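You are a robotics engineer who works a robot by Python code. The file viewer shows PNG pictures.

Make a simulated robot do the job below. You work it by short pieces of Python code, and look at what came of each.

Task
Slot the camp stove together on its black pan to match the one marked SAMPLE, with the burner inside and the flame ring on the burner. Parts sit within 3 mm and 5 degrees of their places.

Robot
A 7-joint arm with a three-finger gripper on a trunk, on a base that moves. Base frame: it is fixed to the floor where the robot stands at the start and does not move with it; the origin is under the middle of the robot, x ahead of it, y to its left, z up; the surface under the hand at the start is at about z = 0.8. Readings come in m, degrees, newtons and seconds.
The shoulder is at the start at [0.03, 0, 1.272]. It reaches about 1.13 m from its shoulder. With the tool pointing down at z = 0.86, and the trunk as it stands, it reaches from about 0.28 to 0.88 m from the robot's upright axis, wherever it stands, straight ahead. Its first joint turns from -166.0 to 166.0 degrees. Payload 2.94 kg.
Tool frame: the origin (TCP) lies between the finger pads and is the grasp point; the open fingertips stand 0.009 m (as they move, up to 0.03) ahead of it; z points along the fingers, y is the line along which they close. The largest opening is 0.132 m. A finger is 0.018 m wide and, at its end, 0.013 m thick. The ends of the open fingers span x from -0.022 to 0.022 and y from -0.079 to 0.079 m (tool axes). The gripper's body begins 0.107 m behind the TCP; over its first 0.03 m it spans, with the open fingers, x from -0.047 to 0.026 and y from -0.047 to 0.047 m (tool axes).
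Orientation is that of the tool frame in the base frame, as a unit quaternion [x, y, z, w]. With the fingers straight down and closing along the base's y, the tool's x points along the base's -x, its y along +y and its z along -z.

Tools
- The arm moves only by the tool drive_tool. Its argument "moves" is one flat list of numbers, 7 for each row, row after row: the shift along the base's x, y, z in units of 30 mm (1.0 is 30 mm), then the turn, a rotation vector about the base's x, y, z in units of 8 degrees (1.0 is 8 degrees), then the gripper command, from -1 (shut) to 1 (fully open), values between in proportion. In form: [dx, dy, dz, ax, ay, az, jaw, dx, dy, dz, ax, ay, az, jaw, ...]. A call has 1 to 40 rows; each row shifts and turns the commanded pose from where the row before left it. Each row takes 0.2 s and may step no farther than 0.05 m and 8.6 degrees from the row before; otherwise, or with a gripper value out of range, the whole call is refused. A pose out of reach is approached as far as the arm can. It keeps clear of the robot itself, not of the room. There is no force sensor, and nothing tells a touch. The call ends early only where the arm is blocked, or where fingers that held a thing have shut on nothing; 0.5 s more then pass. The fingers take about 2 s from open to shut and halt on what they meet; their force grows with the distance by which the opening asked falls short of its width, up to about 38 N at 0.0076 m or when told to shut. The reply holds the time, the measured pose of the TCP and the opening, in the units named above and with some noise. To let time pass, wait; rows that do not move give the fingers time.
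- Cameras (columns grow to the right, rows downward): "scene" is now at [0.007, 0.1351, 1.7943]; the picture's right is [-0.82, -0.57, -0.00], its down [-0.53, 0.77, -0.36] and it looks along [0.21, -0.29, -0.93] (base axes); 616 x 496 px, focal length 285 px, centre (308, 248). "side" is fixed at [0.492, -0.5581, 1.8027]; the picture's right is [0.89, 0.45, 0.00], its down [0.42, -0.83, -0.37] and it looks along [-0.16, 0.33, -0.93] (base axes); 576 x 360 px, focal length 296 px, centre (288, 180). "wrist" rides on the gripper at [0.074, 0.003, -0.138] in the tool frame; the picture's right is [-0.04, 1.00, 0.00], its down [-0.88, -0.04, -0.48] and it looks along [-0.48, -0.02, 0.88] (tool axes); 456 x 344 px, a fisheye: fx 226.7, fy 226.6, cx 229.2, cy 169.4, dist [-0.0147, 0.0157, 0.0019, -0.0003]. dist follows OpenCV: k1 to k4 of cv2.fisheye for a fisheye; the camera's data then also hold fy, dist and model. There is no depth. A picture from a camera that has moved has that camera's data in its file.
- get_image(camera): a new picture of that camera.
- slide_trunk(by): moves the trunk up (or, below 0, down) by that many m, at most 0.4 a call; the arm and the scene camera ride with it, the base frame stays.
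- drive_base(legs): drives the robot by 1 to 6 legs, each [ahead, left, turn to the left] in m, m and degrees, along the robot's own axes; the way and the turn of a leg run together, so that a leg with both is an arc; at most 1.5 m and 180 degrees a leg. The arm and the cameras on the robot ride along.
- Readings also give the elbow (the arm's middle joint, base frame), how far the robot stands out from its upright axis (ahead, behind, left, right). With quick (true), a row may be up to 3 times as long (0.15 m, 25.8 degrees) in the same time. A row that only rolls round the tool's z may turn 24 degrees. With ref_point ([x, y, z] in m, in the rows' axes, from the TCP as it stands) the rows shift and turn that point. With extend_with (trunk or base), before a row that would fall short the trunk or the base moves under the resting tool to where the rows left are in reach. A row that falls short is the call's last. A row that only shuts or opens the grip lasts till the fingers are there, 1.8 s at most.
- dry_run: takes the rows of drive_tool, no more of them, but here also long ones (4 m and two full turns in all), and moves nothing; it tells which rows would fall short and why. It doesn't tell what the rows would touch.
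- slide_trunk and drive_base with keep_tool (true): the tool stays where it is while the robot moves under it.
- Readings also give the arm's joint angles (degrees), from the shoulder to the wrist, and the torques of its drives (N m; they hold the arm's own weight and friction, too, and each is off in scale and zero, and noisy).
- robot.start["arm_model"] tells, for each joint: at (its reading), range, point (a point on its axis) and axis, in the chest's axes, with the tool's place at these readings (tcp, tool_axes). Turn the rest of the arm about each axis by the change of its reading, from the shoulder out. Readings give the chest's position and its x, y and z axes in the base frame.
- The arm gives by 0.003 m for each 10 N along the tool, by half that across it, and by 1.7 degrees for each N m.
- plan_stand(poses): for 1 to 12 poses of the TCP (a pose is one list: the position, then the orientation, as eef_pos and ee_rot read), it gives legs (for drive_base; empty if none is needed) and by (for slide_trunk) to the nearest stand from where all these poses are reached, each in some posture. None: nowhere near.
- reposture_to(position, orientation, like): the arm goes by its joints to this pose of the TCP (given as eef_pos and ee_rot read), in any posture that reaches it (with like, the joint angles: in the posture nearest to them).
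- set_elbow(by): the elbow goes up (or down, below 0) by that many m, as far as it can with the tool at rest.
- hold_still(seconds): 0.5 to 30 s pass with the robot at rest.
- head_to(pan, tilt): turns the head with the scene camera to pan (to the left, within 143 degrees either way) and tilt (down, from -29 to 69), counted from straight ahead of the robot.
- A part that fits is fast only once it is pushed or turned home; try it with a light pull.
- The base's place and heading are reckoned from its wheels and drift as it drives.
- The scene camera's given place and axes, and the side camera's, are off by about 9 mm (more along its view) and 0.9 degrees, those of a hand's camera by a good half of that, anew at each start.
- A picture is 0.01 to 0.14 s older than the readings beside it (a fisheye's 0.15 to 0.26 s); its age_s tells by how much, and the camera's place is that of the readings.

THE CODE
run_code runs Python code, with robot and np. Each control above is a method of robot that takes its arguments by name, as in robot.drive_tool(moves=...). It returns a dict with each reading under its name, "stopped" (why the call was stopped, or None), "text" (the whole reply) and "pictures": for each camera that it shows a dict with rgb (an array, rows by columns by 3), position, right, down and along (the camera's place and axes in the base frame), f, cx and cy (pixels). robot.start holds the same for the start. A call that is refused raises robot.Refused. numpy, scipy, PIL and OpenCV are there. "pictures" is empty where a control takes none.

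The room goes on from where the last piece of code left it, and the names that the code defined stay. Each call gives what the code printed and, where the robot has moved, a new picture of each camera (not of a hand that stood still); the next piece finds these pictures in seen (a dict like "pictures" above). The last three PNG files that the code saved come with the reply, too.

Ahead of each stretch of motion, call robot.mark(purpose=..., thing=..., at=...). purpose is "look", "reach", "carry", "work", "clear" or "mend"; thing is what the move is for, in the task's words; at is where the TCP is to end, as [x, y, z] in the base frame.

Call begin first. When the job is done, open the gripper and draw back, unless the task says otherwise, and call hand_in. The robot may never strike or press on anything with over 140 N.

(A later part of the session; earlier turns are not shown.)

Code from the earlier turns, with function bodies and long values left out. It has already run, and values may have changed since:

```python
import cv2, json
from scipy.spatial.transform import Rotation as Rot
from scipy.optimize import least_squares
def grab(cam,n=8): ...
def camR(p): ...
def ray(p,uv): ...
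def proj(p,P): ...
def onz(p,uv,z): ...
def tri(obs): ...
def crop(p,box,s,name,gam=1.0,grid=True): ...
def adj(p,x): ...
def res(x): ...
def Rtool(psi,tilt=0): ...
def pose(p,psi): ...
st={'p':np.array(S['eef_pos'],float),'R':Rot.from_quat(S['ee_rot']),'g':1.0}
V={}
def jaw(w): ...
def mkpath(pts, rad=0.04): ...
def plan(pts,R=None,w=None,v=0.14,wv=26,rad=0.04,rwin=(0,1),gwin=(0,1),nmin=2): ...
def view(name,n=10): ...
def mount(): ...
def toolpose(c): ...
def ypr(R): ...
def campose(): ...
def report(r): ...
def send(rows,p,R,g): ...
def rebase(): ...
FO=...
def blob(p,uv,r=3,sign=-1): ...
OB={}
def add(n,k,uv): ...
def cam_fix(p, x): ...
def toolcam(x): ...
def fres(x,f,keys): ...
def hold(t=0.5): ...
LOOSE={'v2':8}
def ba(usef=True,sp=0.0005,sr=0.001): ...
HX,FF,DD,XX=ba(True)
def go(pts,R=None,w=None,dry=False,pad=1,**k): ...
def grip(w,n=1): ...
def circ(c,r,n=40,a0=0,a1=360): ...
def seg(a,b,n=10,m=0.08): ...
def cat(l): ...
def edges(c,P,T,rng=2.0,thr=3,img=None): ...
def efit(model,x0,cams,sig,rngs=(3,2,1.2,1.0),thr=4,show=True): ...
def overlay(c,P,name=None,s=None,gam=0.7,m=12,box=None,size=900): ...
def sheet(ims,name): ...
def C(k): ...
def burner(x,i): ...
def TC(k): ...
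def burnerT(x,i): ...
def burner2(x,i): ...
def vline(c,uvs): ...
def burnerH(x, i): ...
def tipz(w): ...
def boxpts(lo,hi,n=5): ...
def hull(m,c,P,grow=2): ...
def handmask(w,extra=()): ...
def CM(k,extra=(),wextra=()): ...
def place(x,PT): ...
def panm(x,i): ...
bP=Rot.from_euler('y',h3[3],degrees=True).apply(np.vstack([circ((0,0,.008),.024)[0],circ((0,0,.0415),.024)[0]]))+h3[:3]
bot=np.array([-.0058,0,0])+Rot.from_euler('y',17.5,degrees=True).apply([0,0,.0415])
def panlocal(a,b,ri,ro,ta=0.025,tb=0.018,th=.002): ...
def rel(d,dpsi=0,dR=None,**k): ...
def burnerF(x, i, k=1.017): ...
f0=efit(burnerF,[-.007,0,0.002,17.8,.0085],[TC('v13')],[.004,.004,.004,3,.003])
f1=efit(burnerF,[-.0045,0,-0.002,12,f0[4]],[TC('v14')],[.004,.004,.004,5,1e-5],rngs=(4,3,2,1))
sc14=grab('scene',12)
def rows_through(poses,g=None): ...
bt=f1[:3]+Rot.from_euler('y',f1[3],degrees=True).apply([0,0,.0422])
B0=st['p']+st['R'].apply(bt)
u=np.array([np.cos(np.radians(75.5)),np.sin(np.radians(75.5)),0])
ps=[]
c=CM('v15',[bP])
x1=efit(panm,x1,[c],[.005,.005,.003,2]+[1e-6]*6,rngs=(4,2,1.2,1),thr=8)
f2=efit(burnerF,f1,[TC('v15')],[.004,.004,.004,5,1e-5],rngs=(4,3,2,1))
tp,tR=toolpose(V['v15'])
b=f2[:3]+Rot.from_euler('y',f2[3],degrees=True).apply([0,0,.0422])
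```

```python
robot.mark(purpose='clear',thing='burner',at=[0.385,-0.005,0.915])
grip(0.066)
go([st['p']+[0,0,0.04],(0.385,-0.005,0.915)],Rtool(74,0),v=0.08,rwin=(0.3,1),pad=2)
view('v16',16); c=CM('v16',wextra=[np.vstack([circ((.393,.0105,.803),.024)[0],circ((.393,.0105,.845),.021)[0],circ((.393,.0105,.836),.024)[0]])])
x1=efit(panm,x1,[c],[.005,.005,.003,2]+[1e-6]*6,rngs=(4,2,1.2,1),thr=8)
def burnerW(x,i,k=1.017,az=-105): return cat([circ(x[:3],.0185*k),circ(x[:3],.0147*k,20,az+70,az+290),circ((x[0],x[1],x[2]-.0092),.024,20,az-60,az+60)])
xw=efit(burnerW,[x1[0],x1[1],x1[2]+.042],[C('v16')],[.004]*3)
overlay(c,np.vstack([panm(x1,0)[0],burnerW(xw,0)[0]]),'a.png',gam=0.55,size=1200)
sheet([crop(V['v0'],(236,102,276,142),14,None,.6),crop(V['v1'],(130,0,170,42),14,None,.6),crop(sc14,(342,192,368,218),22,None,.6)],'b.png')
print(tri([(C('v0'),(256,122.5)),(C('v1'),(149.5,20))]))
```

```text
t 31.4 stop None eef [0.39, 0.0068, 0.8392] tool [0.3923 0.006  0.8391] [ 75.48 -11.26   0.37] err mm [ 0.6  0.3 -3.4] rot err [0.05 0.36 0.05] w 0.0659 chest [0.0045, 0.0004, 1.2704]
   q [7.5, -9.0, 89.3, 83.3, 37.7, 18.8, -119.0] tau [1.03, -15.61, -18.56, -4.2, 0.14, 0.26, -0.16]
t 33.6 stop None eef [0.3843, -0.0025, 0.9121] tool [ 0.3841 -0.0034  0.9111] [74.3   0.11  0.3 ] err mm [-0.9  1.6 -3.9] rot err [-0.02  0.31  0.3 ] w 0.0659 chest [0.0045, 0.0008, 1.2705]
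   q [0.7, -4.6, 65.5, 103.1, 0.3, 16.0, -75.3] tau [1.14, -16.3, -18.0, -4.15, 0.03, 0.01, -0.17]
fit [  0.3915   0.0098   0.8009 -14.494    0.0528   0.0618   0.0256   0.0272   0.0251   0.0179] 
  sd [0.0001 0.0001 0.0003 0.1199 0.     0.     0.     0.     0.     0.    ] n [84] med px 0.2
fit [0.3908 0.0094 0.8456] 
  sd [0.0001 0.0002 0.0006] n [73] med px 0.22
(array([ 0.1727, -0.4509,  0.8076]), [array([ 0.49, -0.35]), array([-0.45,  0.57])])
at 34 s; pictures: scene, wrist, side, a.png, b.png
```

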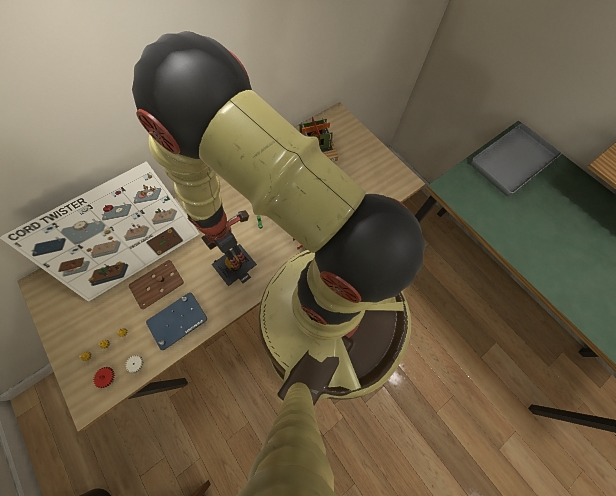

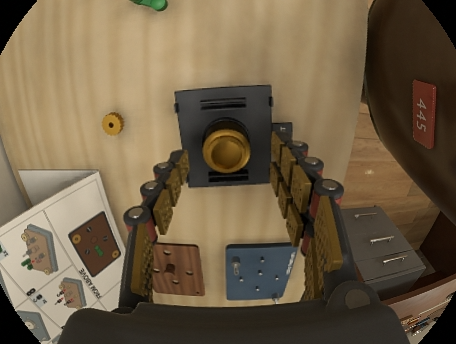

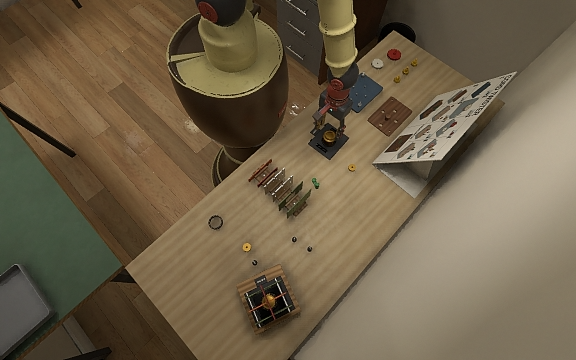

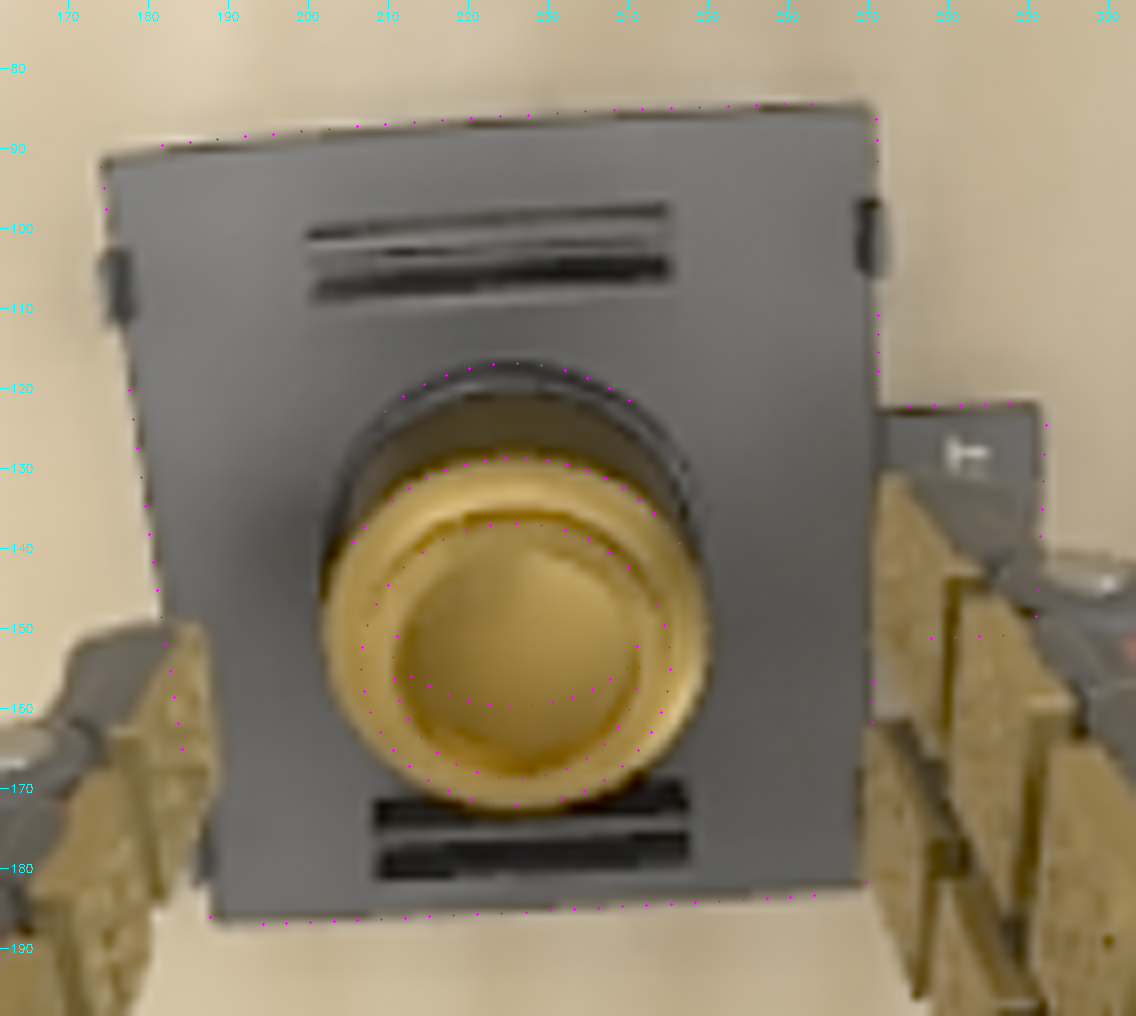

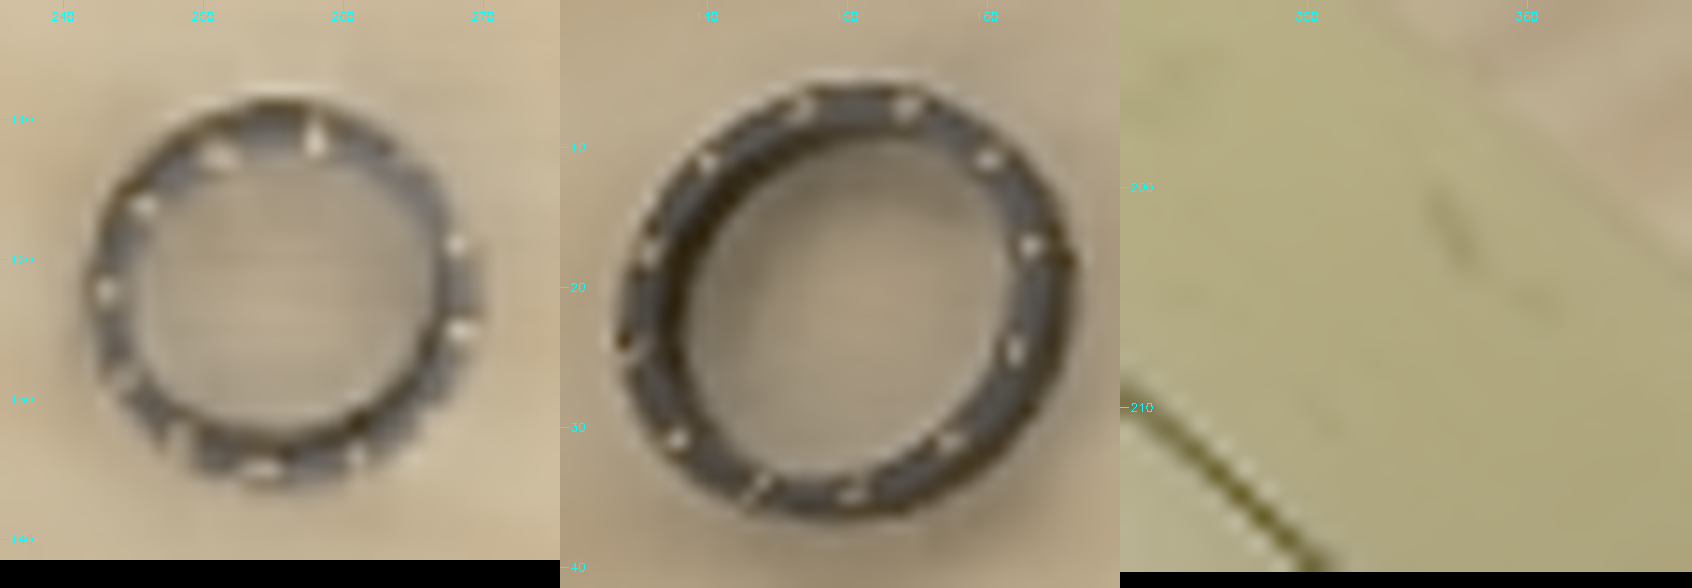

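```python
st['p']=st['p']+np.array([-.0004,.001,-.0029]); st['R']=Rot.from_rotvec([0.03,0.25,0.2],degrees=True)*st['R']
robot.mark(purpose='reach',thing='flame ring',at=[0.1727,-0.451,0.832])
go([(0.36,-0.07,0.965),(0.29,-0.245,0.965)],Rtool(72),v=0.14,pad=2)
p=view('v17',16); crop(p,(0,0,456,344),3,'a.png',0.8)
go([(0.20,-0.41,0.96),(0.1727,-0.451,0.92),(0.1727,-0.451,0.875)],Rtool(60),v=0.12,pad=2,dry=True)
go([(0.20,-0.41,0.96),(0.1727,-0.451,0.92),(0.1727,-0.451,0.875)],Rtool(60),v=0.12,pad=2)
p=view('v18',16); crop(p,(160,90,300,210),8,'b.png',0.6);
```

```text
t 36.9 stop None eef [0.292, -0.2437, 0.9648] tool [ 0.2912 -0.2427  0.9659] [71.78 -0.04  0.26] err mm [1.2 2.3 0.9] rot err [ 0.11  0.24 -0.22] w 0.0659 chest [0.0036, -0.001, 1.2705]
   q [43.2, -9.4, 60.0, 107.5, 0.1, 22.0, -115.1] tau [0.3, -14.7, -18.39, -5.65, -0.12, 0.18, -0.1]
15 every row is in reach
t 40.0 stop None eef [0.1715, -0.4524, 0.8767] tool [ 0.173 -0.453  0.877] [60.08 -0.08  0.21] err mm [ 0.3 -2.   2. ] rot err [0.17 0.15 0.08] w 0.0659 chest [0.0021, -0.0039, 1.2718]
   q [72.7, 14.1, 58.6, 85.6, 0.2, 21.7, -133.0] tau [0.07, -24.25, -19.49, -5.26, -0.13, -0.04, -0.1]
at 40 s; pictures: scene, wrist, side, a.png, b.png
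```

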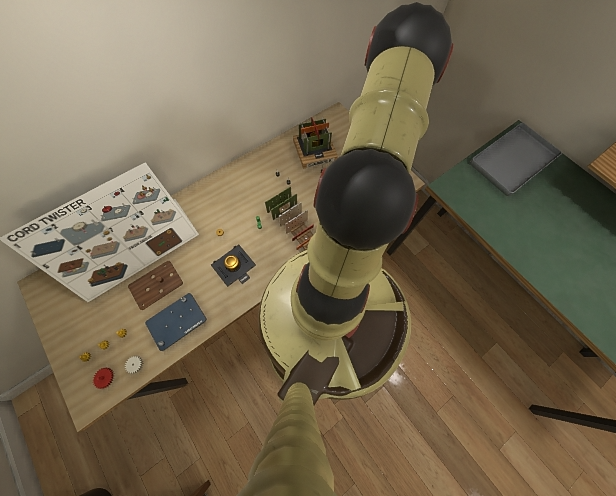

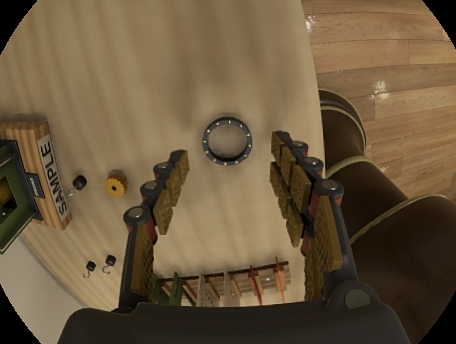

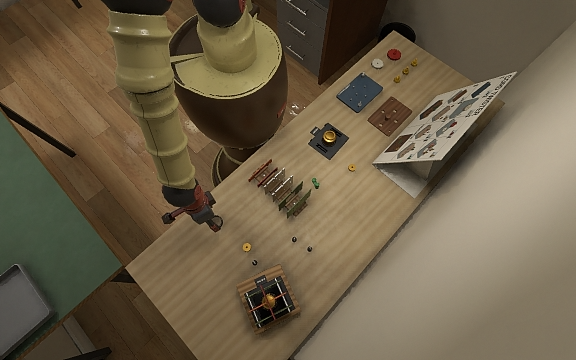

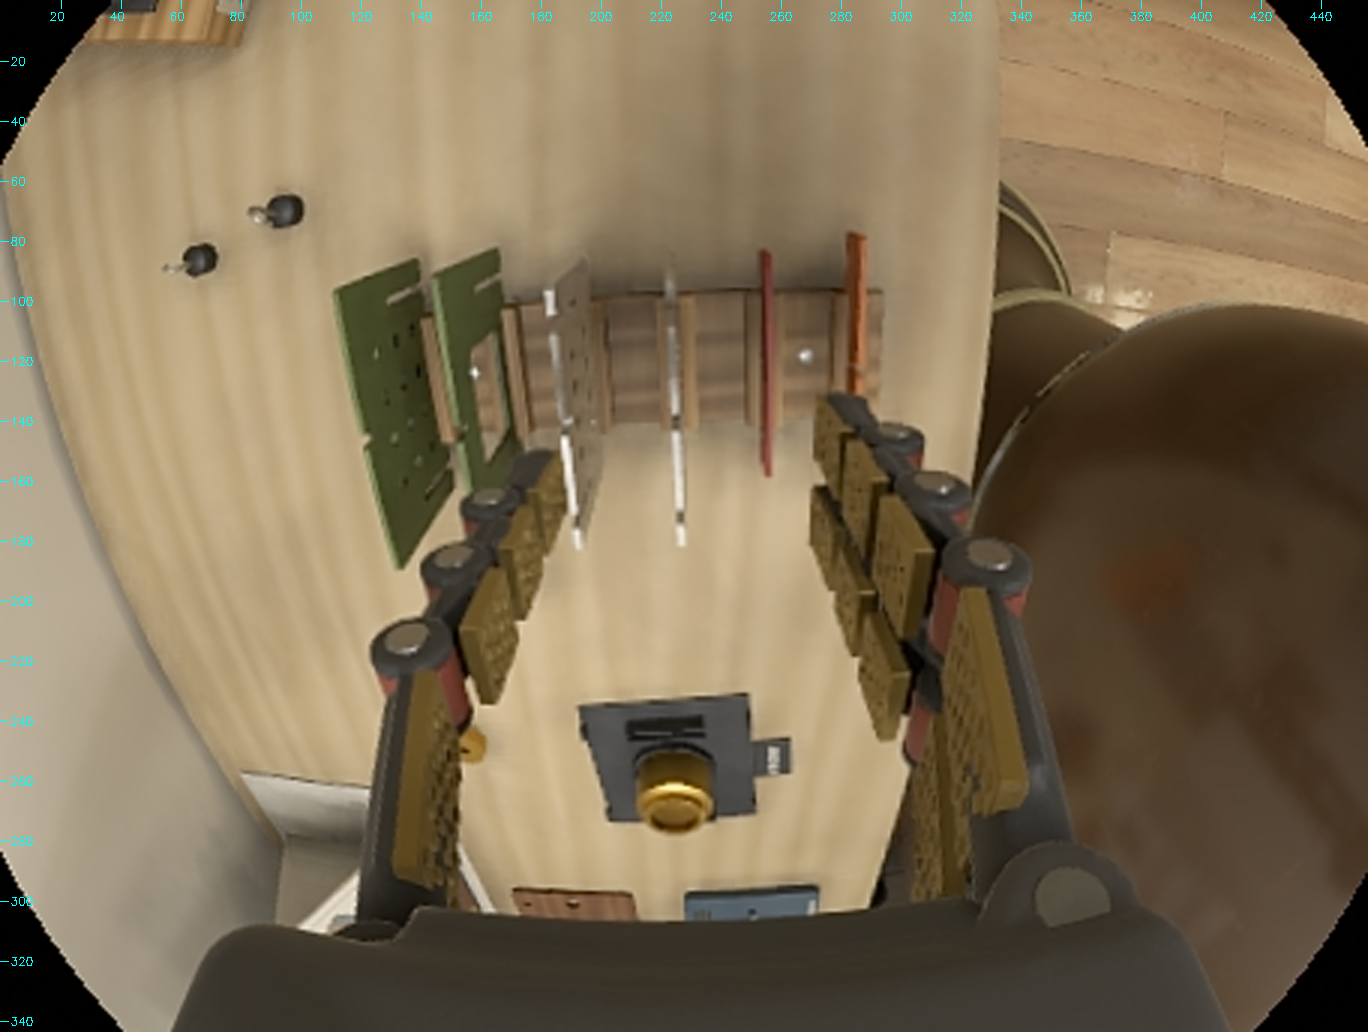

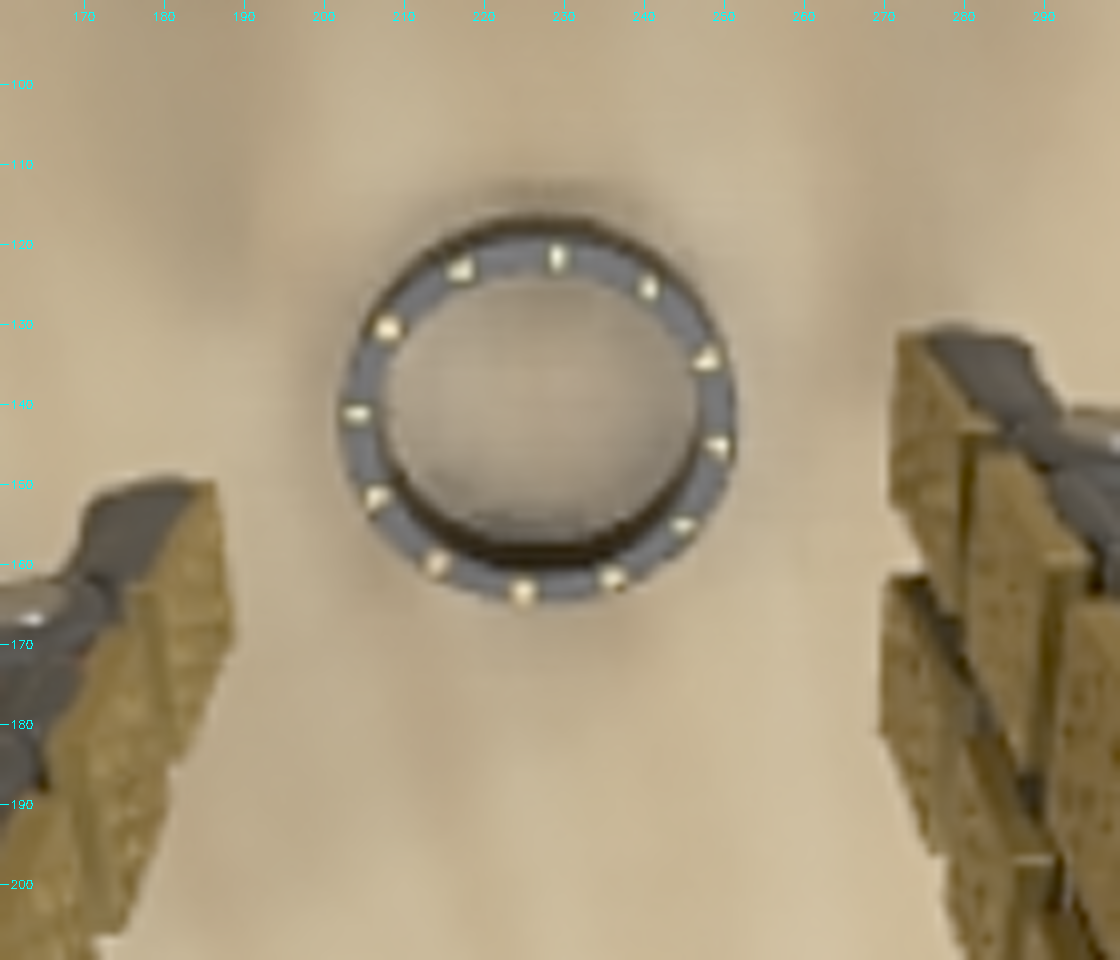

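```python
MT,MR,_=mount(); print(MT,_)
def auto(n,X,keys,r,sign,tol=4):
    for k in keys:
        uv=proj(C(k),X)[0]
        if not(6<uv[0]<449 and 6<uv[1]<337): continue
        b=blob(V[k],uv,r+1,sign); b=blob(V[k],b,r,sign)
        if np.hypot(*(np.array(b)-uv))<tol: add(n,k,b)
        else: print('miss',n,k,uv,b)
auto('y2',(.5134,-.0565,.8125),['v6b','v11','v12','v13','v14','v15','v16'],4,-1,5)
auto('y1',XX['y1'],['v18'],3,-1,5)
X=tri([(C('v1'),OB['sc1']['v1']),(C('v17'),(268,118))])[0]; auto('sc1',X,['v17'],4,1)
X=tri([(C('v2'),OB['sc2']['v2']),(C('v17'),(157.7,123.7))])[0]; auto('sc2',X,['v17'],3,1)
for n in('h1','h2','h3'):
    for k in('v6b','v17','v18','v3b'):
        uv=proj(C(k),XX[n])[0]
        if not(8<uv[0]<449 and 8<uv[1]<337): continue
        for it in range(2):
            g=V[k]['rgb'][...,0]; x0,y0=np.round(uv).astype(int); ys,xs=np.mgrid[y0-8:y0+9,max(x0-8,0):x0+9]; m=(np.hypot(xs-uv[0],ys-uv[1])<7.5)&(g[ys,xs]<85)&(g[ys,xs]>6); uv=(xs[m].mean(),ys[m].mean())
        add(n,k,uv)
dots=[(229.2,121.5),(240.6,125.3),(247.7,134.2),(249.2,145),(244.7,155),(236,161.7),(224.9,163.2),(214.1,160),(206.6,151.4),(204.1,141),(208,130.4),(217.1,123.1)]
for i,d in enumerate(dots):
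    b=blob(V['v18'],d,2,1); add('d%d'%i,'v18',b)
D=onz(C('v18'),[OB['d%d'%i]['v18'] for i in range(12)],0.809); print(D.mean(0),np.linalg.norm(D-D.mean(0),axis=1))
for k,l in(('v1',[(146.8,7),(154.2,7),(160.1,11),(163.1,17),(162,24.5),(157.2,31),(150.3,34.7),(143.6,34.5),(137.9,30.8),(134.2,24.3),(135.9,17.2),(140,11)]),('v0',[(251,112.7),(258,111.6),(268,118.9),(268.3,125),(261,134),(254,135),(243,122.2),(246,116)])):
    U=proj(C(k),D); 
    for uv in l:
        i=np.linalg.norm(U-uv,axis=1).argmin(); print(k,i,np.round(U[i]-uv,1),end='; '); add('d%d'%i,k,uv)
add('g2a','v17',(111,97)); add('g1a','v17',(144,91.5))
FO['v18']=[(-1,0,1,0,(186.5,149.2)),(-1,0,-1,0,(188.8,169.5)),(-1,0,-1,1,(182.5,185)),(-1,0,-1,3,(175,206.3)),(1,1,1,0,(271.8,130.8)),(1,1,-1,0,(270.8,151.3)),(1,-1,1,0,(270.6,161.5)),(1,-1,-1,0,(269.3,180.5)),(1,-1,-1,1,(275.5,196.3))]
HX,FF,DD,XX=ba(True,sp=0.0008,sr=0.001); print(toolcam(HX)['position'])
for n in XX: print(n,XX[n])
```

```text
[ 0.0735  0.0033 -0.1386] [0.0008 0.0008 0.0009]
[ 0.176  -0.4515  0.809 ] [0.0218 0.0219 0.0215 0.022  0.0217 0.0221 0.0218 0.0221 0.0219 0.0218 0.0218 0.0217]
v1 2 [0.6 2.1]; v1 3 [0.2 1.7]; v1 4 [0.2 1.6]; v1 5 [0.4 2. ]; v1 6 [0.3 1.9]; v1 7 [0.6 2. ]; v1 8 [0.3 1.9]; v1 9 [-0.1  1.8]; v1 10 [-0.   1.8]; v1 11 [1.  1.9]; v1 0 [0.1 2. ]; v1 1 [0.5 1.5]; v0 1 [0.5 0.1]; v0 2 [0.2 0.6]; v0 4 [-0.2  0.5]; v0 5 [0.5 0.6]; v0 7 [-0.1  1.2]; v0 8 [0.3 1.1]; v0 11 [0.8 0.6]; v0 0 [0.1 1.1]; cost 49.63733906398491 396 x [-0.0015 -0.0036  0.0006  0.0096  0.0081 -0.0049] sd [0.0002 0.0006 0.0009 0.0019 0.0014 0.0008]
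f [0.0246 0.0314 0.0507 0.0575 0.0768 0.0089 0.0086 0.013  0.0296 0.0006 0.008  0.0176 0.0257 0.0278]
d ['v0', 'v1', 'v11', 'v12', 'v13', 'v14', 'v15', 'v16', 'v17', 'v18', 'v2', 'v3', 'v3b', 'v6b'] [[ 0.1  0.3  0.3  0.1 -0.1 -0.1]
 [ 1.3 -0.1 -0.1 -0.2 -0.3  0.4]
 [-1.1  0.7 -0.5  0.1  0.4  0.2]
 [ 0.4 -1.   0.1 -0.2 -0.1 -0.2]
 [-0.2  0.4 -0.   0.1  0.   0.1]
 [ 0.8 -0.4  0.7 -0.  -0.3 -0.1]
 [-0.4  0.1 -0.4 -0.   0.2  0. ]
 [ 0.9  0.3  0.6  0.1 -0.4  0. ]
 [-0.5 -1.4 -0.6 -0.4  0.2 -0.4]
 [-1.   0.6 -0.3  0.2  0.3  0.4]
 [-3.8 -3.3  0.4 -1.1  4.5  0.1]
 [-0.6  0.2  0.1  0.1  0.2 -0.3]
 [ 0.2 -0.1  0.  -0.1 -0.1  0.1]
 [ 0.2  0.2  0.2  0.  -0.1  0.2]]
[ 0.0765  0.002  -0.1363]
y1 [ 0.3116 -0.4773  0.8131]
y2 [ 0.513  -0.0567  0.813 ]
sc1 [ 0.2405 -0.2227  0.8004]
sc2 [ 0.3849 -0.2712  0.8059]
h1 [ 0.4402 -0.3846  0.8047]
h2 [ 0.4994 -0.39    0.805 ]
h3 [ 0.3586 -0.5087  0.8045]
redb [ 0.4944 -0.6183  0.9251]
or2 [ 0.4923 -0.5444  0.9254]
sp1 [ 0.4518 -0.5089  0.8298]
sp2 [ 0.3766 -0.6056  0.8312]
panD [ 0.4277 -0.0631  0.8027]
panC [0.4581 0.0549 0.8048]
g1a [ 0.3505 -0.3191  0.8871]
g1b [ 0.3847 -0.2123  0.8856]
g2a [ 0.3867 -0.3308  0.8871]
d0 [ 0.1612 -0.4683  0.8093]
d1 [ 0.1543 -0.4595  0.8103]
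d2 [ 0.153  -0.4481  0.8105]
d3 [ 0.1569 -0.4378  0.8095]
d4 [ 0.1662 -0.431   0.8095]
d5 [ 0.1772 -0.4294  0.81  ]
d6 [ 0.1875 -0.4338  0.8096]
d7 [ 0.1945 -0.4428  0.8099]
d8 [ 0.1959 -0.4544  0.8095]
d9 [ 0.1917 -0.4643  0.8088]
d10 [ 0.1828 -0.4711  0.809 ]
d11 [ 0.1711 -0.473   0.8113]
at 40 s; pictures: none, as the robot has not moved
```

```python
go([(0.1748,-0.4505,0.835)],Rtool(60),w=0.061,v=0.05,pad=2)
view('v19',12)
def ringm(x,i,az=-120): return cat([circ(x[:3],x[3],24,az+75,az+285),circ(x[:3],x[4],14,az-70,az+70),circ((x[0],x[1],x[2]-x[5]),x[3],12,az-50,az+50),circ((x[0],x[1],x[2]-x[5]),x[4],12,az+130,az+230)])
def CA(k): return adj(C(k),DD[k]) if k in DD else C(k)
xr=efit(ringm,[.1745,-.4511,.8095,.0243,.0195,.008],[CA('v18')],[.003,.003,1e-5,.002,.002,.002])
xr2=efit(ringm,xr,[C('v19')],[.003,.003,.003,1e-6,1e-6,.002],rngs=(4,2,1))
RD=np.array([XX['d%d'%i] for i in range(12)]); rc=RD.mean(0); rdot=np.linalg.norm((onz(CA('v18'),[OB['d%d'%i]['v18'] for i in range(12)],0.8097)-rc)[:,:2],axis=1).mean(); print(rdot)
a0=np.angle(np.mean(((RD-rc)[:,0]+1j*(RD-rc)[:,1])*np.exp(1j*np.radians(30*np.arange(12)))))
def dotsT(x):
    a=np.radians(x[3]+30*np.arange(12)); P=np.stack([rdot*np.cos(a),rdot*np.sin(a),0*a],1); return Rot.from_rotvec([x[4],x[5],0],degrees=True).apply(P)+x[:3]
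def fitdots(k,x0,tilt=0.3):
    c=TC(k); x0=np.array(x0,float); x=x0.copy()
    for it in range(2):
        uv=np.array([blob(c,u,3-it*0,1) for u in proj(c,dotsT(x))])
        o=least_squares(lambda x:np.r_[((proj(c,dotsT(x))-uv)/0.25).ravel(),(x[4:]-x0[4:])/tilt],x,x_scale=[.001]*3+[1]*3,loss='cauchy',f_scale=2); x=o.x
    print('dots',x,np.median(abs(o.fun))*.25); return x
tp,tR=toolpose(V['v19']); rt=tR.inv().apply(xr2[:3]-tp); print('ring in tool',rt)
d0=tR.inv().apply([np.cos(a0),np.sin(a0),0]); xd=fitdots('v19',np.r_[rt,np.degrees(np.arctan2(d0[1],d0[0])),0,0])
sheet([overlay(C('v19'),ringm(xr2,0)[0],m=25,size=700),overlay(TC('v19'),dotsT(xd),m=25,size=700)],'a.png')
```

```text
t 41.5 stop None eef [0.1748, -0.4496, 0.8358] tool [ 0.1757 -0.451   0.835 ] [60.04 -0.1  -0.17] err mm [ 0.9 -0.5 -0. ] rot err [ 0.   -0.2   0.04] w 0.0616 chest [0.0022, -0.0039, 1.2718]
   q [72.4, 18.9, 60.1, 82.6, 0.4, 18.2, -133.0] tau [0.64, -24.62, -18.85, -4.66, -0.08, -0.08, -0.14]
fit [ 0.1743 -0.4513  0.8095  0.0242  0.0193  0.0082] 
  sd [0.0001 0.0001 0.     0.0001 0.0002 0.0008] n [55] med px 0.11
fit [ 0.1759 -0.4514  0.8088  0.0242  0.0193  0.0086] 
  sd [0.0001 0.0001 0.0003 0.     0.     0.0002] n [59] med px 0.12
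0.021784917626596012
ring in tool [ 0.0004 -0.0004  0.0261]
dots [ 0.0001 -0.0004  0.0256  7.7804  0.0107 -0.0167] 0.08398990135948736
at 42 s; pictures: scene, wrist, side, a.png
```

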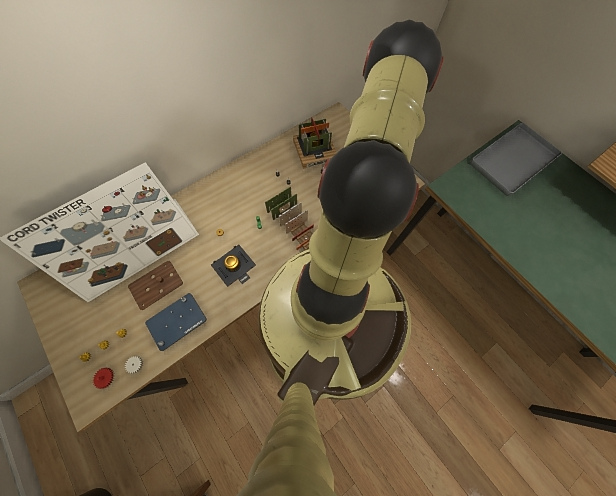

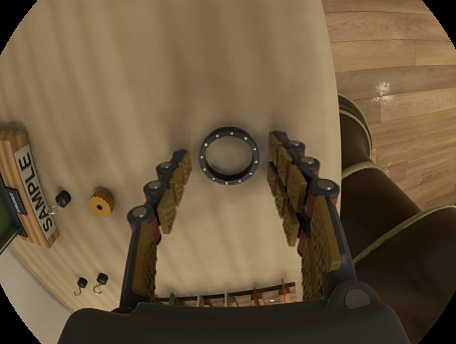

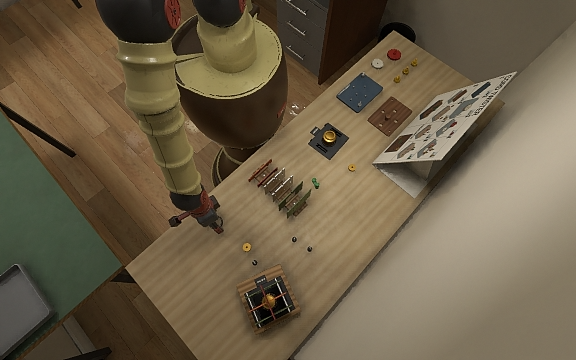

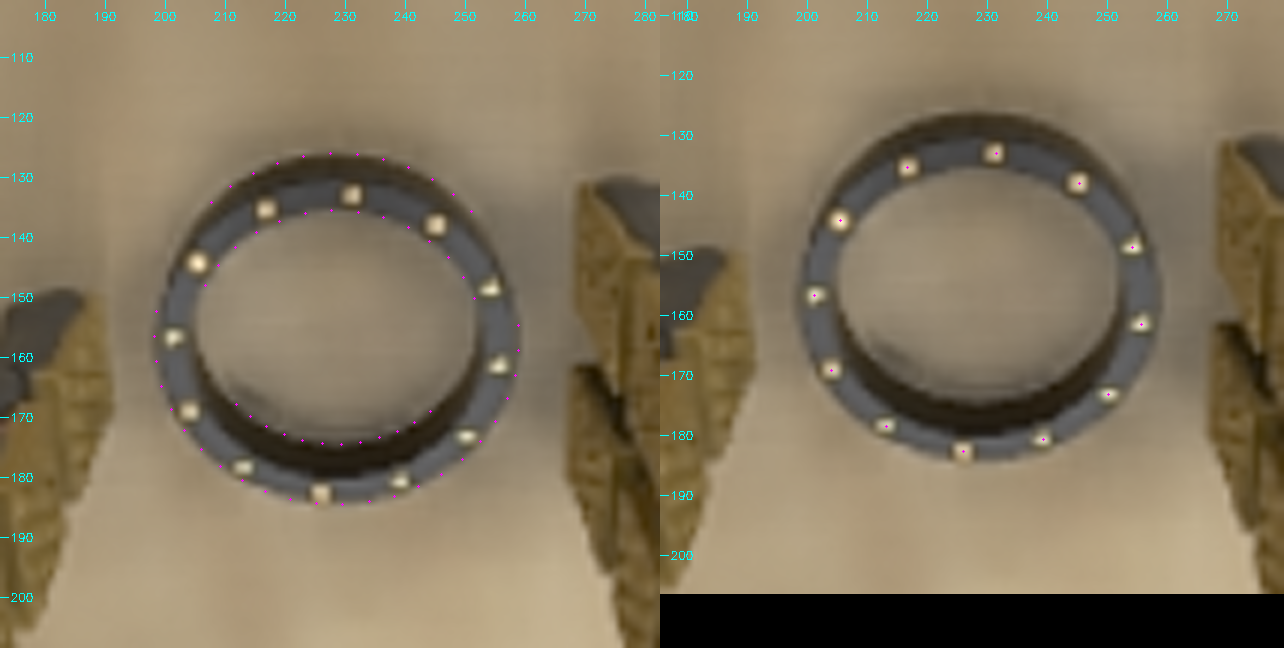

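```python
rel([0.0002,-0.0002,-0.0023],v=0.02,pad=0)
grip(0.0455,2)
view('v20',8); xd=fitdots('v20',xd)
robot.mark(purpose='carry',thing='flame ring',at=[0.392,0.010,0.868])
rel([0.001,0.002,0.03],v=0.04)
view('v21',16); xd=fitdots('v21',xd,3)
overlay(TC('v21'),dotsT(xd),'a.png',m=30,size=800);
```

```text
t 42.4 stop None eef [0.1753, -0.451, 0.8326] tool [ 0.1752 -0.4513  0.8337] [60.21 -0.1   0.  ] err mm [ 0.2 -0.6  1. ] rot err [ 0.09 -0.05  0.21] w 0.0616 chest [0.0022, -0.004, 1.2718]
   q [72.3, 19.3, 60.1, 82.4, 0.4, 18.0, -132.9] tau [0.28, -24.47, -18.99, -4.88, -0.13, 0.07, -0.12]
t 44.0 stop None eef [0.174, -0.4514, 0.8336] tool [ 0.1752 -0.4515  0.8331] [60.16 -0.15  0.23] err mm [ 0.2 -0.8  0.4] rot err [0.24 0.13 0.16] w 0.0465 chest [0.0022, -0.0041, 1.2718]
   q [72.3, 19.4, 60.0, 82.4, 0.0, 18.4, -132.5] tau [1.13, -24.73, -19.37, -4.76, -0.03, 0.0, -0.19]
dots [-0.0001  0.0002  0.0233  8.1115  0.0911 -0.024 ] 0.04389327746113736
t 45.4 stop None eef [0.1751, -0.4481, 0.8639] tool [ 0.1761 -0.4499  0.863 ] [60.18 -0.11  0.33] err mm [ 0.1 -1.2  0.3] rot err [0.25 0.23 0.18] w 0.0465 chest [0.0022, -0.0039, 1.2717]
   q [72.1, 15.6, 59.0, 85.1, 0.0, 20.4, -132.3] tau [0.39, -23.83, -19.56, -5.54, -0.03, -0.05, -0.14]
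dots [ 0.      0.0002  0.0229  7.9131 -0.6729 -0.8955] 0.07195042022359507
at 45 s; pictures: scene, wrist, side, a.png
```

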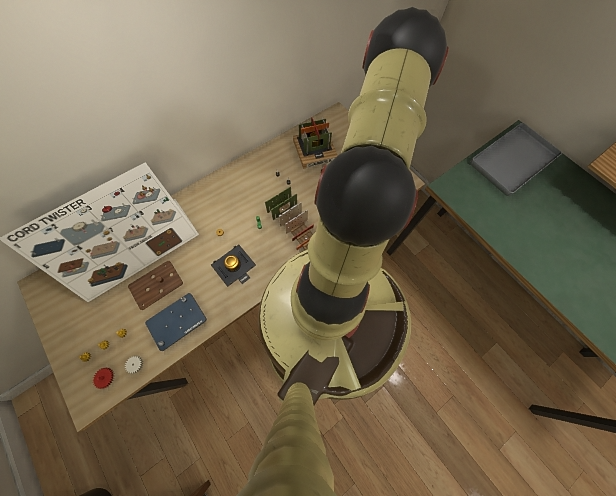

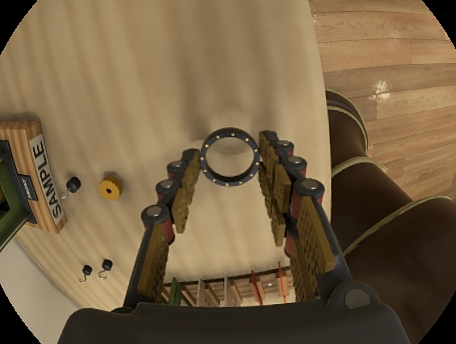

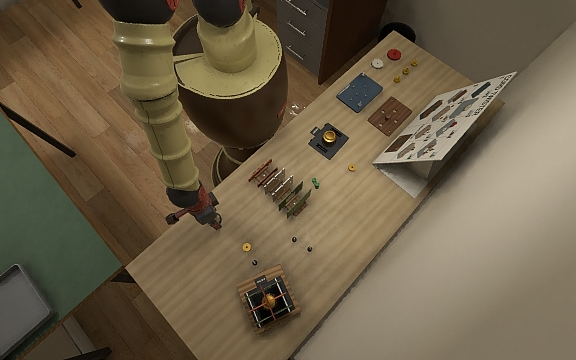

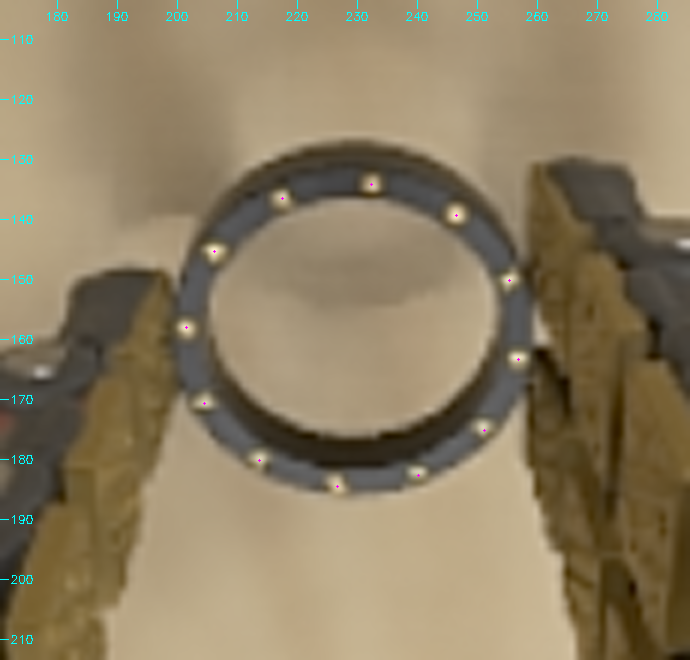

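```python
pts=[(0.19,-0.43,0.955),(0.29,-0.21,0.96),(0.391,0.0103,0.945),(0.391,0.0103,0.893)]
go(pts,Rtool(75.5),v=0.14,rad=0.05,pad=2,dry=True)
go(pts,Rtool(75.5),v=0.14,rad=0.05,pad=2)
view('v22',16); xd=fitdots('v22',xd,3)
crop(V['v22'],(160,80,305,205),8,'a.png',0.55);
```

```text
24 every row is in reach
t 50.9 stop None eef [0.3904, 0.0124, 0.8909] tool [0.3906 0.0109 0.8921] [75.5   0.11 -0.04] err mm [-0.4  0.6 -0.9] rot err [-0.11 -0.01 -0.  ] w 0.0465 chest [0.0051, 0.0015, 1.2704]
   q [-1.7, 1.5, 62.6, 103.2, -0.4, 12.5, -73.4] tau [0.39, -17.76, -17.16, -3.93, -0.09, 0.07, -0.16]
dots [ 0.0001  0.0002  0.0227  7.9007 -0.3249 -1.795 ] 0.10739722738914281
at 51 s; pictures: scene, wrist, side, a.png
```

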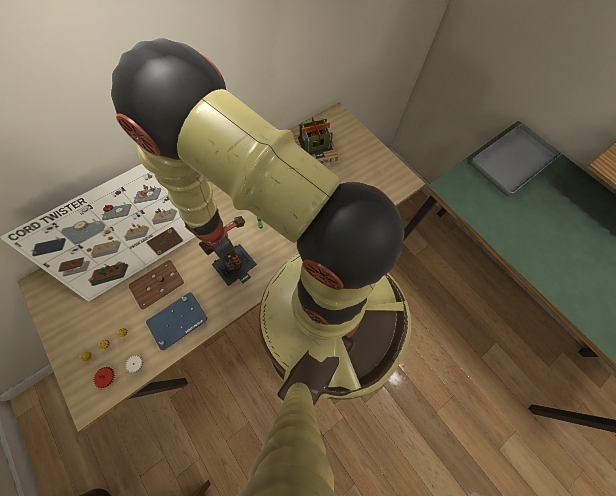

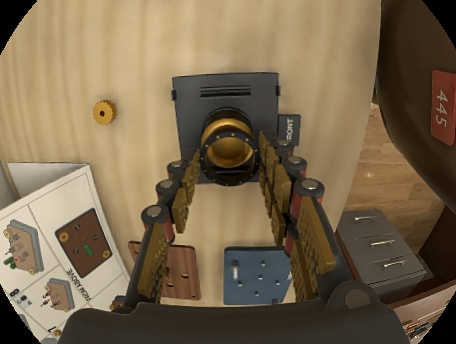

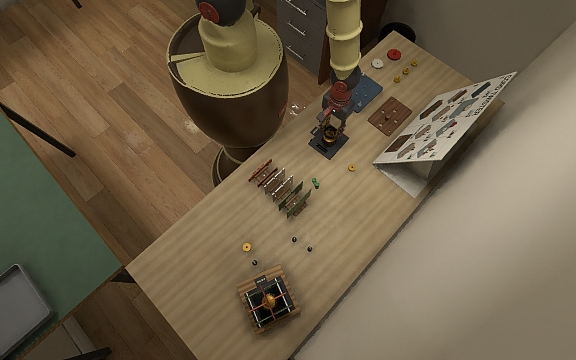

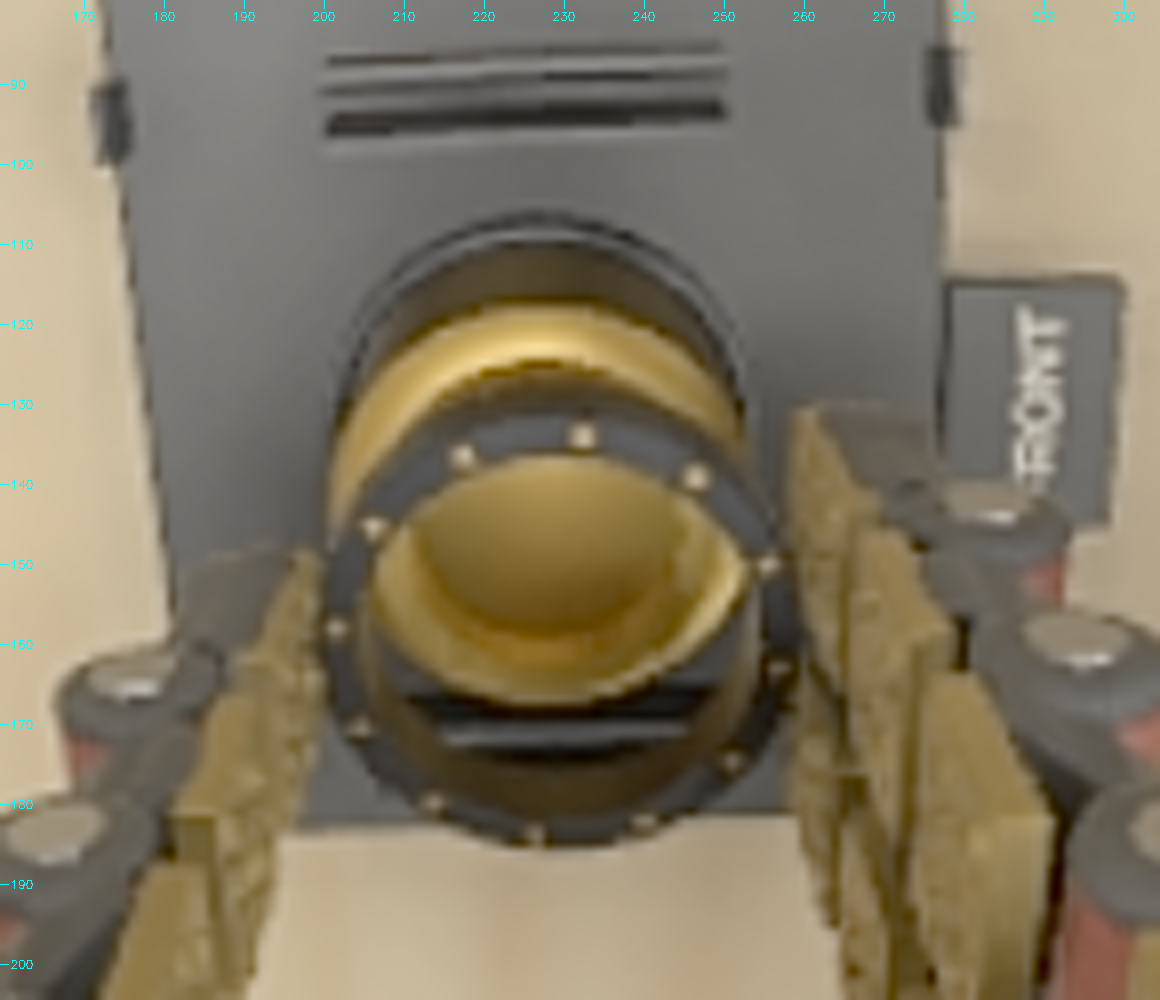

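```python
MT,MR,_=mount()
def fuse(p):
    if 'raw' not in p: p['raw']={k:p[k].copy() for k in('position','right','down','along')}
    tp,tR=toolpose(p['raw']); tp=0.45*tp+0.55*p['eef']; tR=Rot.from_quat([tR.as_quat(),p['q']/np.linalg.norm(p['q'])]).mean([0.6,0.4])
    p['position']=tp+tR.apply(MT); p['right'],p['down'],p['along']=(tR*MR).as_matrix().T
for p in V.values(): fuse(p)
_view=view
def view(name,n=12):
    p=_view(name,n); fuse(p); return p
class G:
    def __init__(s): s.x={};s.m={};s.sg={};s.T={}
    def par(s,n,v,sg,mean=None):
        s.x[n]=np.array(v,float); s.m[n]=np.array(v if mean is None else mean,float); s.sg[n]=np.broadcast_to(np.array(sg,float),s.x[n].shape).copy()
    def vw(s,k):
        if 'd_'+k not in s.x: s.par('d_'+k,np.zeros(6),np.array([.0007]*3+[.0012]*3)*LOOSE.get(k,1))
        return 'd_'+k
    def cam(s,k,x=None):
        x=x or s.x; return adj(cam_fix(V[k],x['H']),x.get('d_'+k,np.zeros(6)))
    def edge(s,name,k,fn,deps,mask=None,sig=0.35,thr=5): s.T[name,k]=dict(k=k,fn=fn,deps=['H',s.vw(k)]+deps,mask=mask,sig=sig,thr=thr,type='e')
    def point(s,name,k,fn,deps,uv,sig=0.4): s.T[name,k]=dict(k=k,fn=fn,deps=['H',s.vw(k)]+deps,uv=np.array(uv,float),sig=sig,type='p')
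    def gen(s,name,fn,deps): s.T[name,'']=dict(fn=fn,deps=deps,type='g')
    def r(s,t,x):
        if t['type']=='g': return np.array(t['fn'](x),float)
        c=s.cam(t['k'],x)
        if t['type']=='p': return ((proj(c,t['fn'](x))-t['uv'])/t['sig']).ravel()
        e=t['E']; return (((proj(c,t['fn'](x)[0])-e[0])*e[1]).sum(1)/t['sig'])[e[2]]
    def find(s,t,rg):
        c=s.cam(t['k'])
        if t['mask'] is not None: c['mask']=t['mask']
        t['E']=edges(c,*t['fn'](s.x),rg,t['thr'])
    def solve(s,rngs=(2.5,1.5,1),free=None,it=4,refind=None):
        names=list(s.x) if free is None else list(free); off=np.cumsum([0]+[len(s.x[n]) for n in names]); ix={n:np.arange(off[i],off[i+1]) for i,n in enumerate(names)}; N=off[-1]
        TT=[t for t in s.T.values() if any(d in ix for d in t['deps'])]
        for rg in rngs:
            for t in TT:
                if t['type']=='e' and (refind is None or t['k'] in refind or 'E' not in t): s.find(t,rg)
            for _ in range(it):
                A=np.eye(N); b=np.concatenate([(s.x[n]-s.m[n])/s.sg[n] for n in names])
                for t in TT:
                    r0=s.r(t,s.x); t['r']=r0
                    if not len(r0): continue
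                    J=[];I=[]
                    for d in t['deps']:
                        if d not in ix: continue
                        for j in range(len(s.x[d])):
                            x=dict(s.x); x[d]=s.x[d].copy(); x[d][j]+=1e-3*s.sg[d][j]; J.append((s.r(t,x)-r0)/1e-3); I.append(ix[d][j])
                    J=np.array(J).T; w=1/(1+(r0/(1.5*max(1,rg)))**2); A[np.ix_(I,I)]+=J.T@(J*w[:,None]); b[I]+=J.T@(w*r0)
                dx=-np.linalg.solve(A,b)
                for n in names: s.x[n]=s.x[n]+dx[ix[n]]*s.sg[n]
        Cv=np.linalg.inv(A); s.sd={n:np.sqrt(np.diag(Cv))[ix[n]]*s.sg[n] for n in names}
    def show(s,*ns):
        for n in ns: print(n,s.x[n],'sd',s.sd.get(n))
    def stats(s,f=None): print({f'{a}/{b}':(len(t['r']),round(float(np.median(abs(t['r']))*t['sig']),2)) for (a,b),t in s.T.items() if t['type']=='e' and len(t.get('r',[])) and (f is None or f in(a,b))})
    def pic(s,k,name=None,only=None,**kw):
        P=np.vstack([t['fn'](s.x)[0][t['E'][2]] for (a,b),t in s.T.items() if b==k and t['type']=='e' and (only is None or a in only)]); return overlay(s.cam(k),P,name,**kw)
g=G(); g.par('H',HX,[.003]*3+[.006]*3,np.zeros(6)); g.par('F',FF,0.01); FK=list(FO); g.gen('fing',lambda x:fres(x['H'],x['F'],FK),['H','F'])
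LOOSE['v11']=2
auto('y2',XX['y2'],['v22'],4,-1,5); auto('y1',XX['y1'],['v19','v20','v21'],3,-1,5)
for n in XX:
    if n[0]=='d': continue
    g.par('X'+n,XX[n],0.02)
    for k,uv in OB[n].items(): g.point(n,k,lambda x,n=n:x['X'+n],['X'+n],uv,0.3 if n[0]=='y' else 0.7)
g.par('pan',[.3922,.011,.8022,-14.3],[.005,.005,.005,2]); g.par('pans',[.0528,.0618,.0256,.0272,.0251,.0179,.002],[.002]*6+[.001])
g.par('bs',[.0187,.0149,.024,.0092,.0425],[.001,.001,.0003,.002,.002]); g.par('b1',[.6924,-.1241],.005); g.par('b2',[.7215,-.142],.005); g.par('b3',[.3918,.0107],.005)
def burG(x,n,az,parts):
    s=x['bs']; z0=x['pan'][2]-(0 if n=='b3' else x['pans'][6]); c=x[n]; l=[]
    if 'o' in parts: l+=[circ((*c,z0+s[4]),s[0],12,az-45,az+50)]
    if 'f' in parts: l+=[circ((*c,z0+s[4]),s[0],8,az+155,az+210)]
    if 'i' in parts: l+=[circ((*c,z0+s[4]),s[1],20,az+70,az+290)]
    if 's' in parts: l+=[circ((*c,z0+s[4]-s[3]),s[2],28,az-105,az+110)]
    if 'b' in parts: l+=[circ((*c,z0),s[2],14,az-50,az+55)]
    return cat(l)
for k,n,pp in(('v3b','b1','ofisb'),('v4','b1','ofisb'),('v6b','b2','ofib'),('v7','b2','ofib')): g.edge('bur',k,lambda x,n=n,pp=pp:burG(x,n,163,pp),[n,'bs','pan','pans'],handmask(V[k]['w']))
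ringP=np.vstack([circ((0,0,.0228),.0243)[0],circ((0,0,.0312),.0243)[0]])
burP=np.vstack([circ((.392,.0107,.808),.024)[0],circ((.392,.0107,.845),.02)[0],circ((.392,.0107,.836),.0245)[0]])
g.edge('bur','v16',lambda x:burG(x,'b3',-107,'ofis'),['b3','bs','pan'],handmask(V['v16']['w']))
g.edge('bur','v17',lambda x:burG(x,'b3',-110,'ofi'),['b3','bs','pan'],handmask(V['v17']['w']))
def ringmask(w):
    m=handmask(w,[ringP]); c=toolcam(HX); a=np.zeros(m.shape,np.uint8); b=a.copy()
    for mm,z in((a,.0228),(b,.0312)): cv2.fillConvexPoly(mm,np.round(proj(c,circ((0,0,z),.018)[0])).astype(np.int32),1)
    return m&~((a>0)&(b>0))
g.edge('bur','v22',lambda x:burG(x,'b3',-105,'fis'),['b3','bs','pan'],ringmask(V['v22']['w']))
panG=lambda x:place(x['pan'],panlocal(*x['pans']))
for k in('v11','v12','v13','v14','v15'): g.edge('pan',k,panG,['pan','pans'],CM(k,[bP])['mask'],thr=10)
g.edge('pan','v1',panG,['pan','pans'],None,thr=10)
for k in('v16','v17'): g.edge('pan',k,panG,['pan','pans'],CM(k,wextra=[burP])['mask'],thr=10)
g.edge('pan','v22',panG,['pan','pans'],CM('v22',[ringP],[burP])['mask'],thr=10)
g.par('rg',[.1745,-.4511,.0242,.0193,.0083],[.003,.003,.001,.001,.001])
for k in('v18','v19','v20'): g.edge('ring',k,lambda x:ringm([x['rg'][0],x['rg'][1],x['pan'][2]-x['pans'][6]+x['rg'][4],*x['rg'][2:]],0),['rg','pan','pans'],handmask(V[k]['w']))
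import time; t0=time.time(); g.solve((3,1.5,1),it=3); print(time.time()-t0)
g.show('H','pan','pans','bs','b1','b2','b3','rg','F'); g.stats(); print(toolcam(g.x['H'])['position'])
for n in g.x:
    if n[:2]=='d_': print(n,np.round(g.x[n]*1000,1))
sheet([g.pic('v22',size=700,gam=.55),g.pic('v16',size=700,gam=.55)],'a.png')
```

```text
2.667235851287842
H [-0.0012 -0.0036  0.0002  0.0082  0.0073 -0.0058] sd [0.0002 0.0005 0.0008 0.0011 0.0011 0.0007]
pan [  0.3921   0.0097   0.8045 -14.2079] sd [0.0003 0.0005 0.001  0.0661]
pans [0.0523 0.0611 0.0249 0.0245 0.0247 0.0171 0.0041] sd [0.0001 0.0002 0.0002 0.0001 0.0001 0.0001 0.0002]
bs [0.0193 0.0151 0.0241 0.0086 0.0417] sd [0.0001 0.0001 0.0001 0.0002 0.0002]
b1 [ 0.6931 -0.124 ] sd [0.0006 0.0005]
b2 [ 0.7237 -0.1421] sd [0.0007 0.0005]
b3 [0.3916 0.01  ] sd [0.0003 0.0004]
rg [ 0.1747 -0.451   0.0243  0.0194  0.0087] sd [0.0004 0.0004 0.0001 0.0001 0.0003]
F [0.0245 0.0314 0.0507 0.0575 0.0768 0.0089 0.0086 0.013  0.0311 0.0006 0.0076 0.0173 0.0254 0.0275] sd [0.0003 0.0003 0.0003 0.0003 0.0003 0.0001 0.0001 0.0001 0.002  0.0002 0.0009 0.0009 0.0009 0.001 ]
{'bur/v3b': (75, 0.18), 'bur/v4': (80, 0.17), 'bur/v6b': (38, 0.22), 'bur/v7': (53, 0.21), 'bur/v16': (60, 0.16), 'bur/v17': (37, 0.33), 'bur/v22': (40, 0.23), 'pan/v11': (90, 0.1), 'pan/v12': (69, 0.11), 'pan/v13': (66, 0.1), 'pan/v14': (60, 0.16), 'pan/v15': (69, 0.11), 'pan/v1': (119, 0.11), 'pan/v16': (73, 0.19), 'pan/v17': (81, 0.19), 'pan/v22': (61, 0.17), 'ring/v18': (55, 0.16), 'ring/v19': (57, 0.14), 'ring/v20': (46, 0.14)}
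[ 0.0768  0.0021 -0.1367]
d_v0 [ 0.2  0.2  0.3  0.2 -0.4  0.2]
d_v1 [ 0.6  0.3 -0.5 -0.8  0.2  0. ]
d_v2 [-3.1 -2.8  0.4 -1.8  5.8 -1.1]
d_v18 [-0.2  0.3 -0.2  0.2  0.5 -0.2]
d_v19 [-0.8 -0.6  0.1 -0.   0.3 -0.4]
d_v20 [ 0.5  0.2 -0.5 -0.1 -0.3  0.6]
d_v21 [-0.2  0.2 -0.2  0.1  0.2  0.1]
d_v6b [-0.   0.2  0.8 -0.2 -0.4  0.2]
d_v11 [-1.2  0.4 -0.7  1.3 -0.   1.2]
d_v12 [ 0.4 -0.4 -0.5 -0.6 -0.3  0.2]
d_v13 [-0.3  0.1  0.4  0.2  0.3  0.1]
d_v14 [ 0.2 -0.4  1.1  0.5 -0.5 -0.8]
d_v15 [ 0.4  0.1 -0.6 -0.6 -0.1 -0. ]
d_v16 [ 0.6  0.2 -0.4 -0.  -0.9  0.5]
d_v22 [ 0.4  0.6 -0.2  0.3 -0.4 -0.1]
d_v17 [-1.1 -0.9 -0.4 -0.9  1.1  0.7]
d_v3 [-0.2  0.2 -0.1  0.3  0.1 -0.2]
d_v3b [ 0.1 -0.2  1.  -0.1 -0.1  0.1]
d_v4 [ 0.   0.1  0.4  0.1 -0.   0. ]
d_v7 [-0.4 -0.2 -0.1 -0.1 -0.3 -0.1]
at 51 s; pictures: a.png
```

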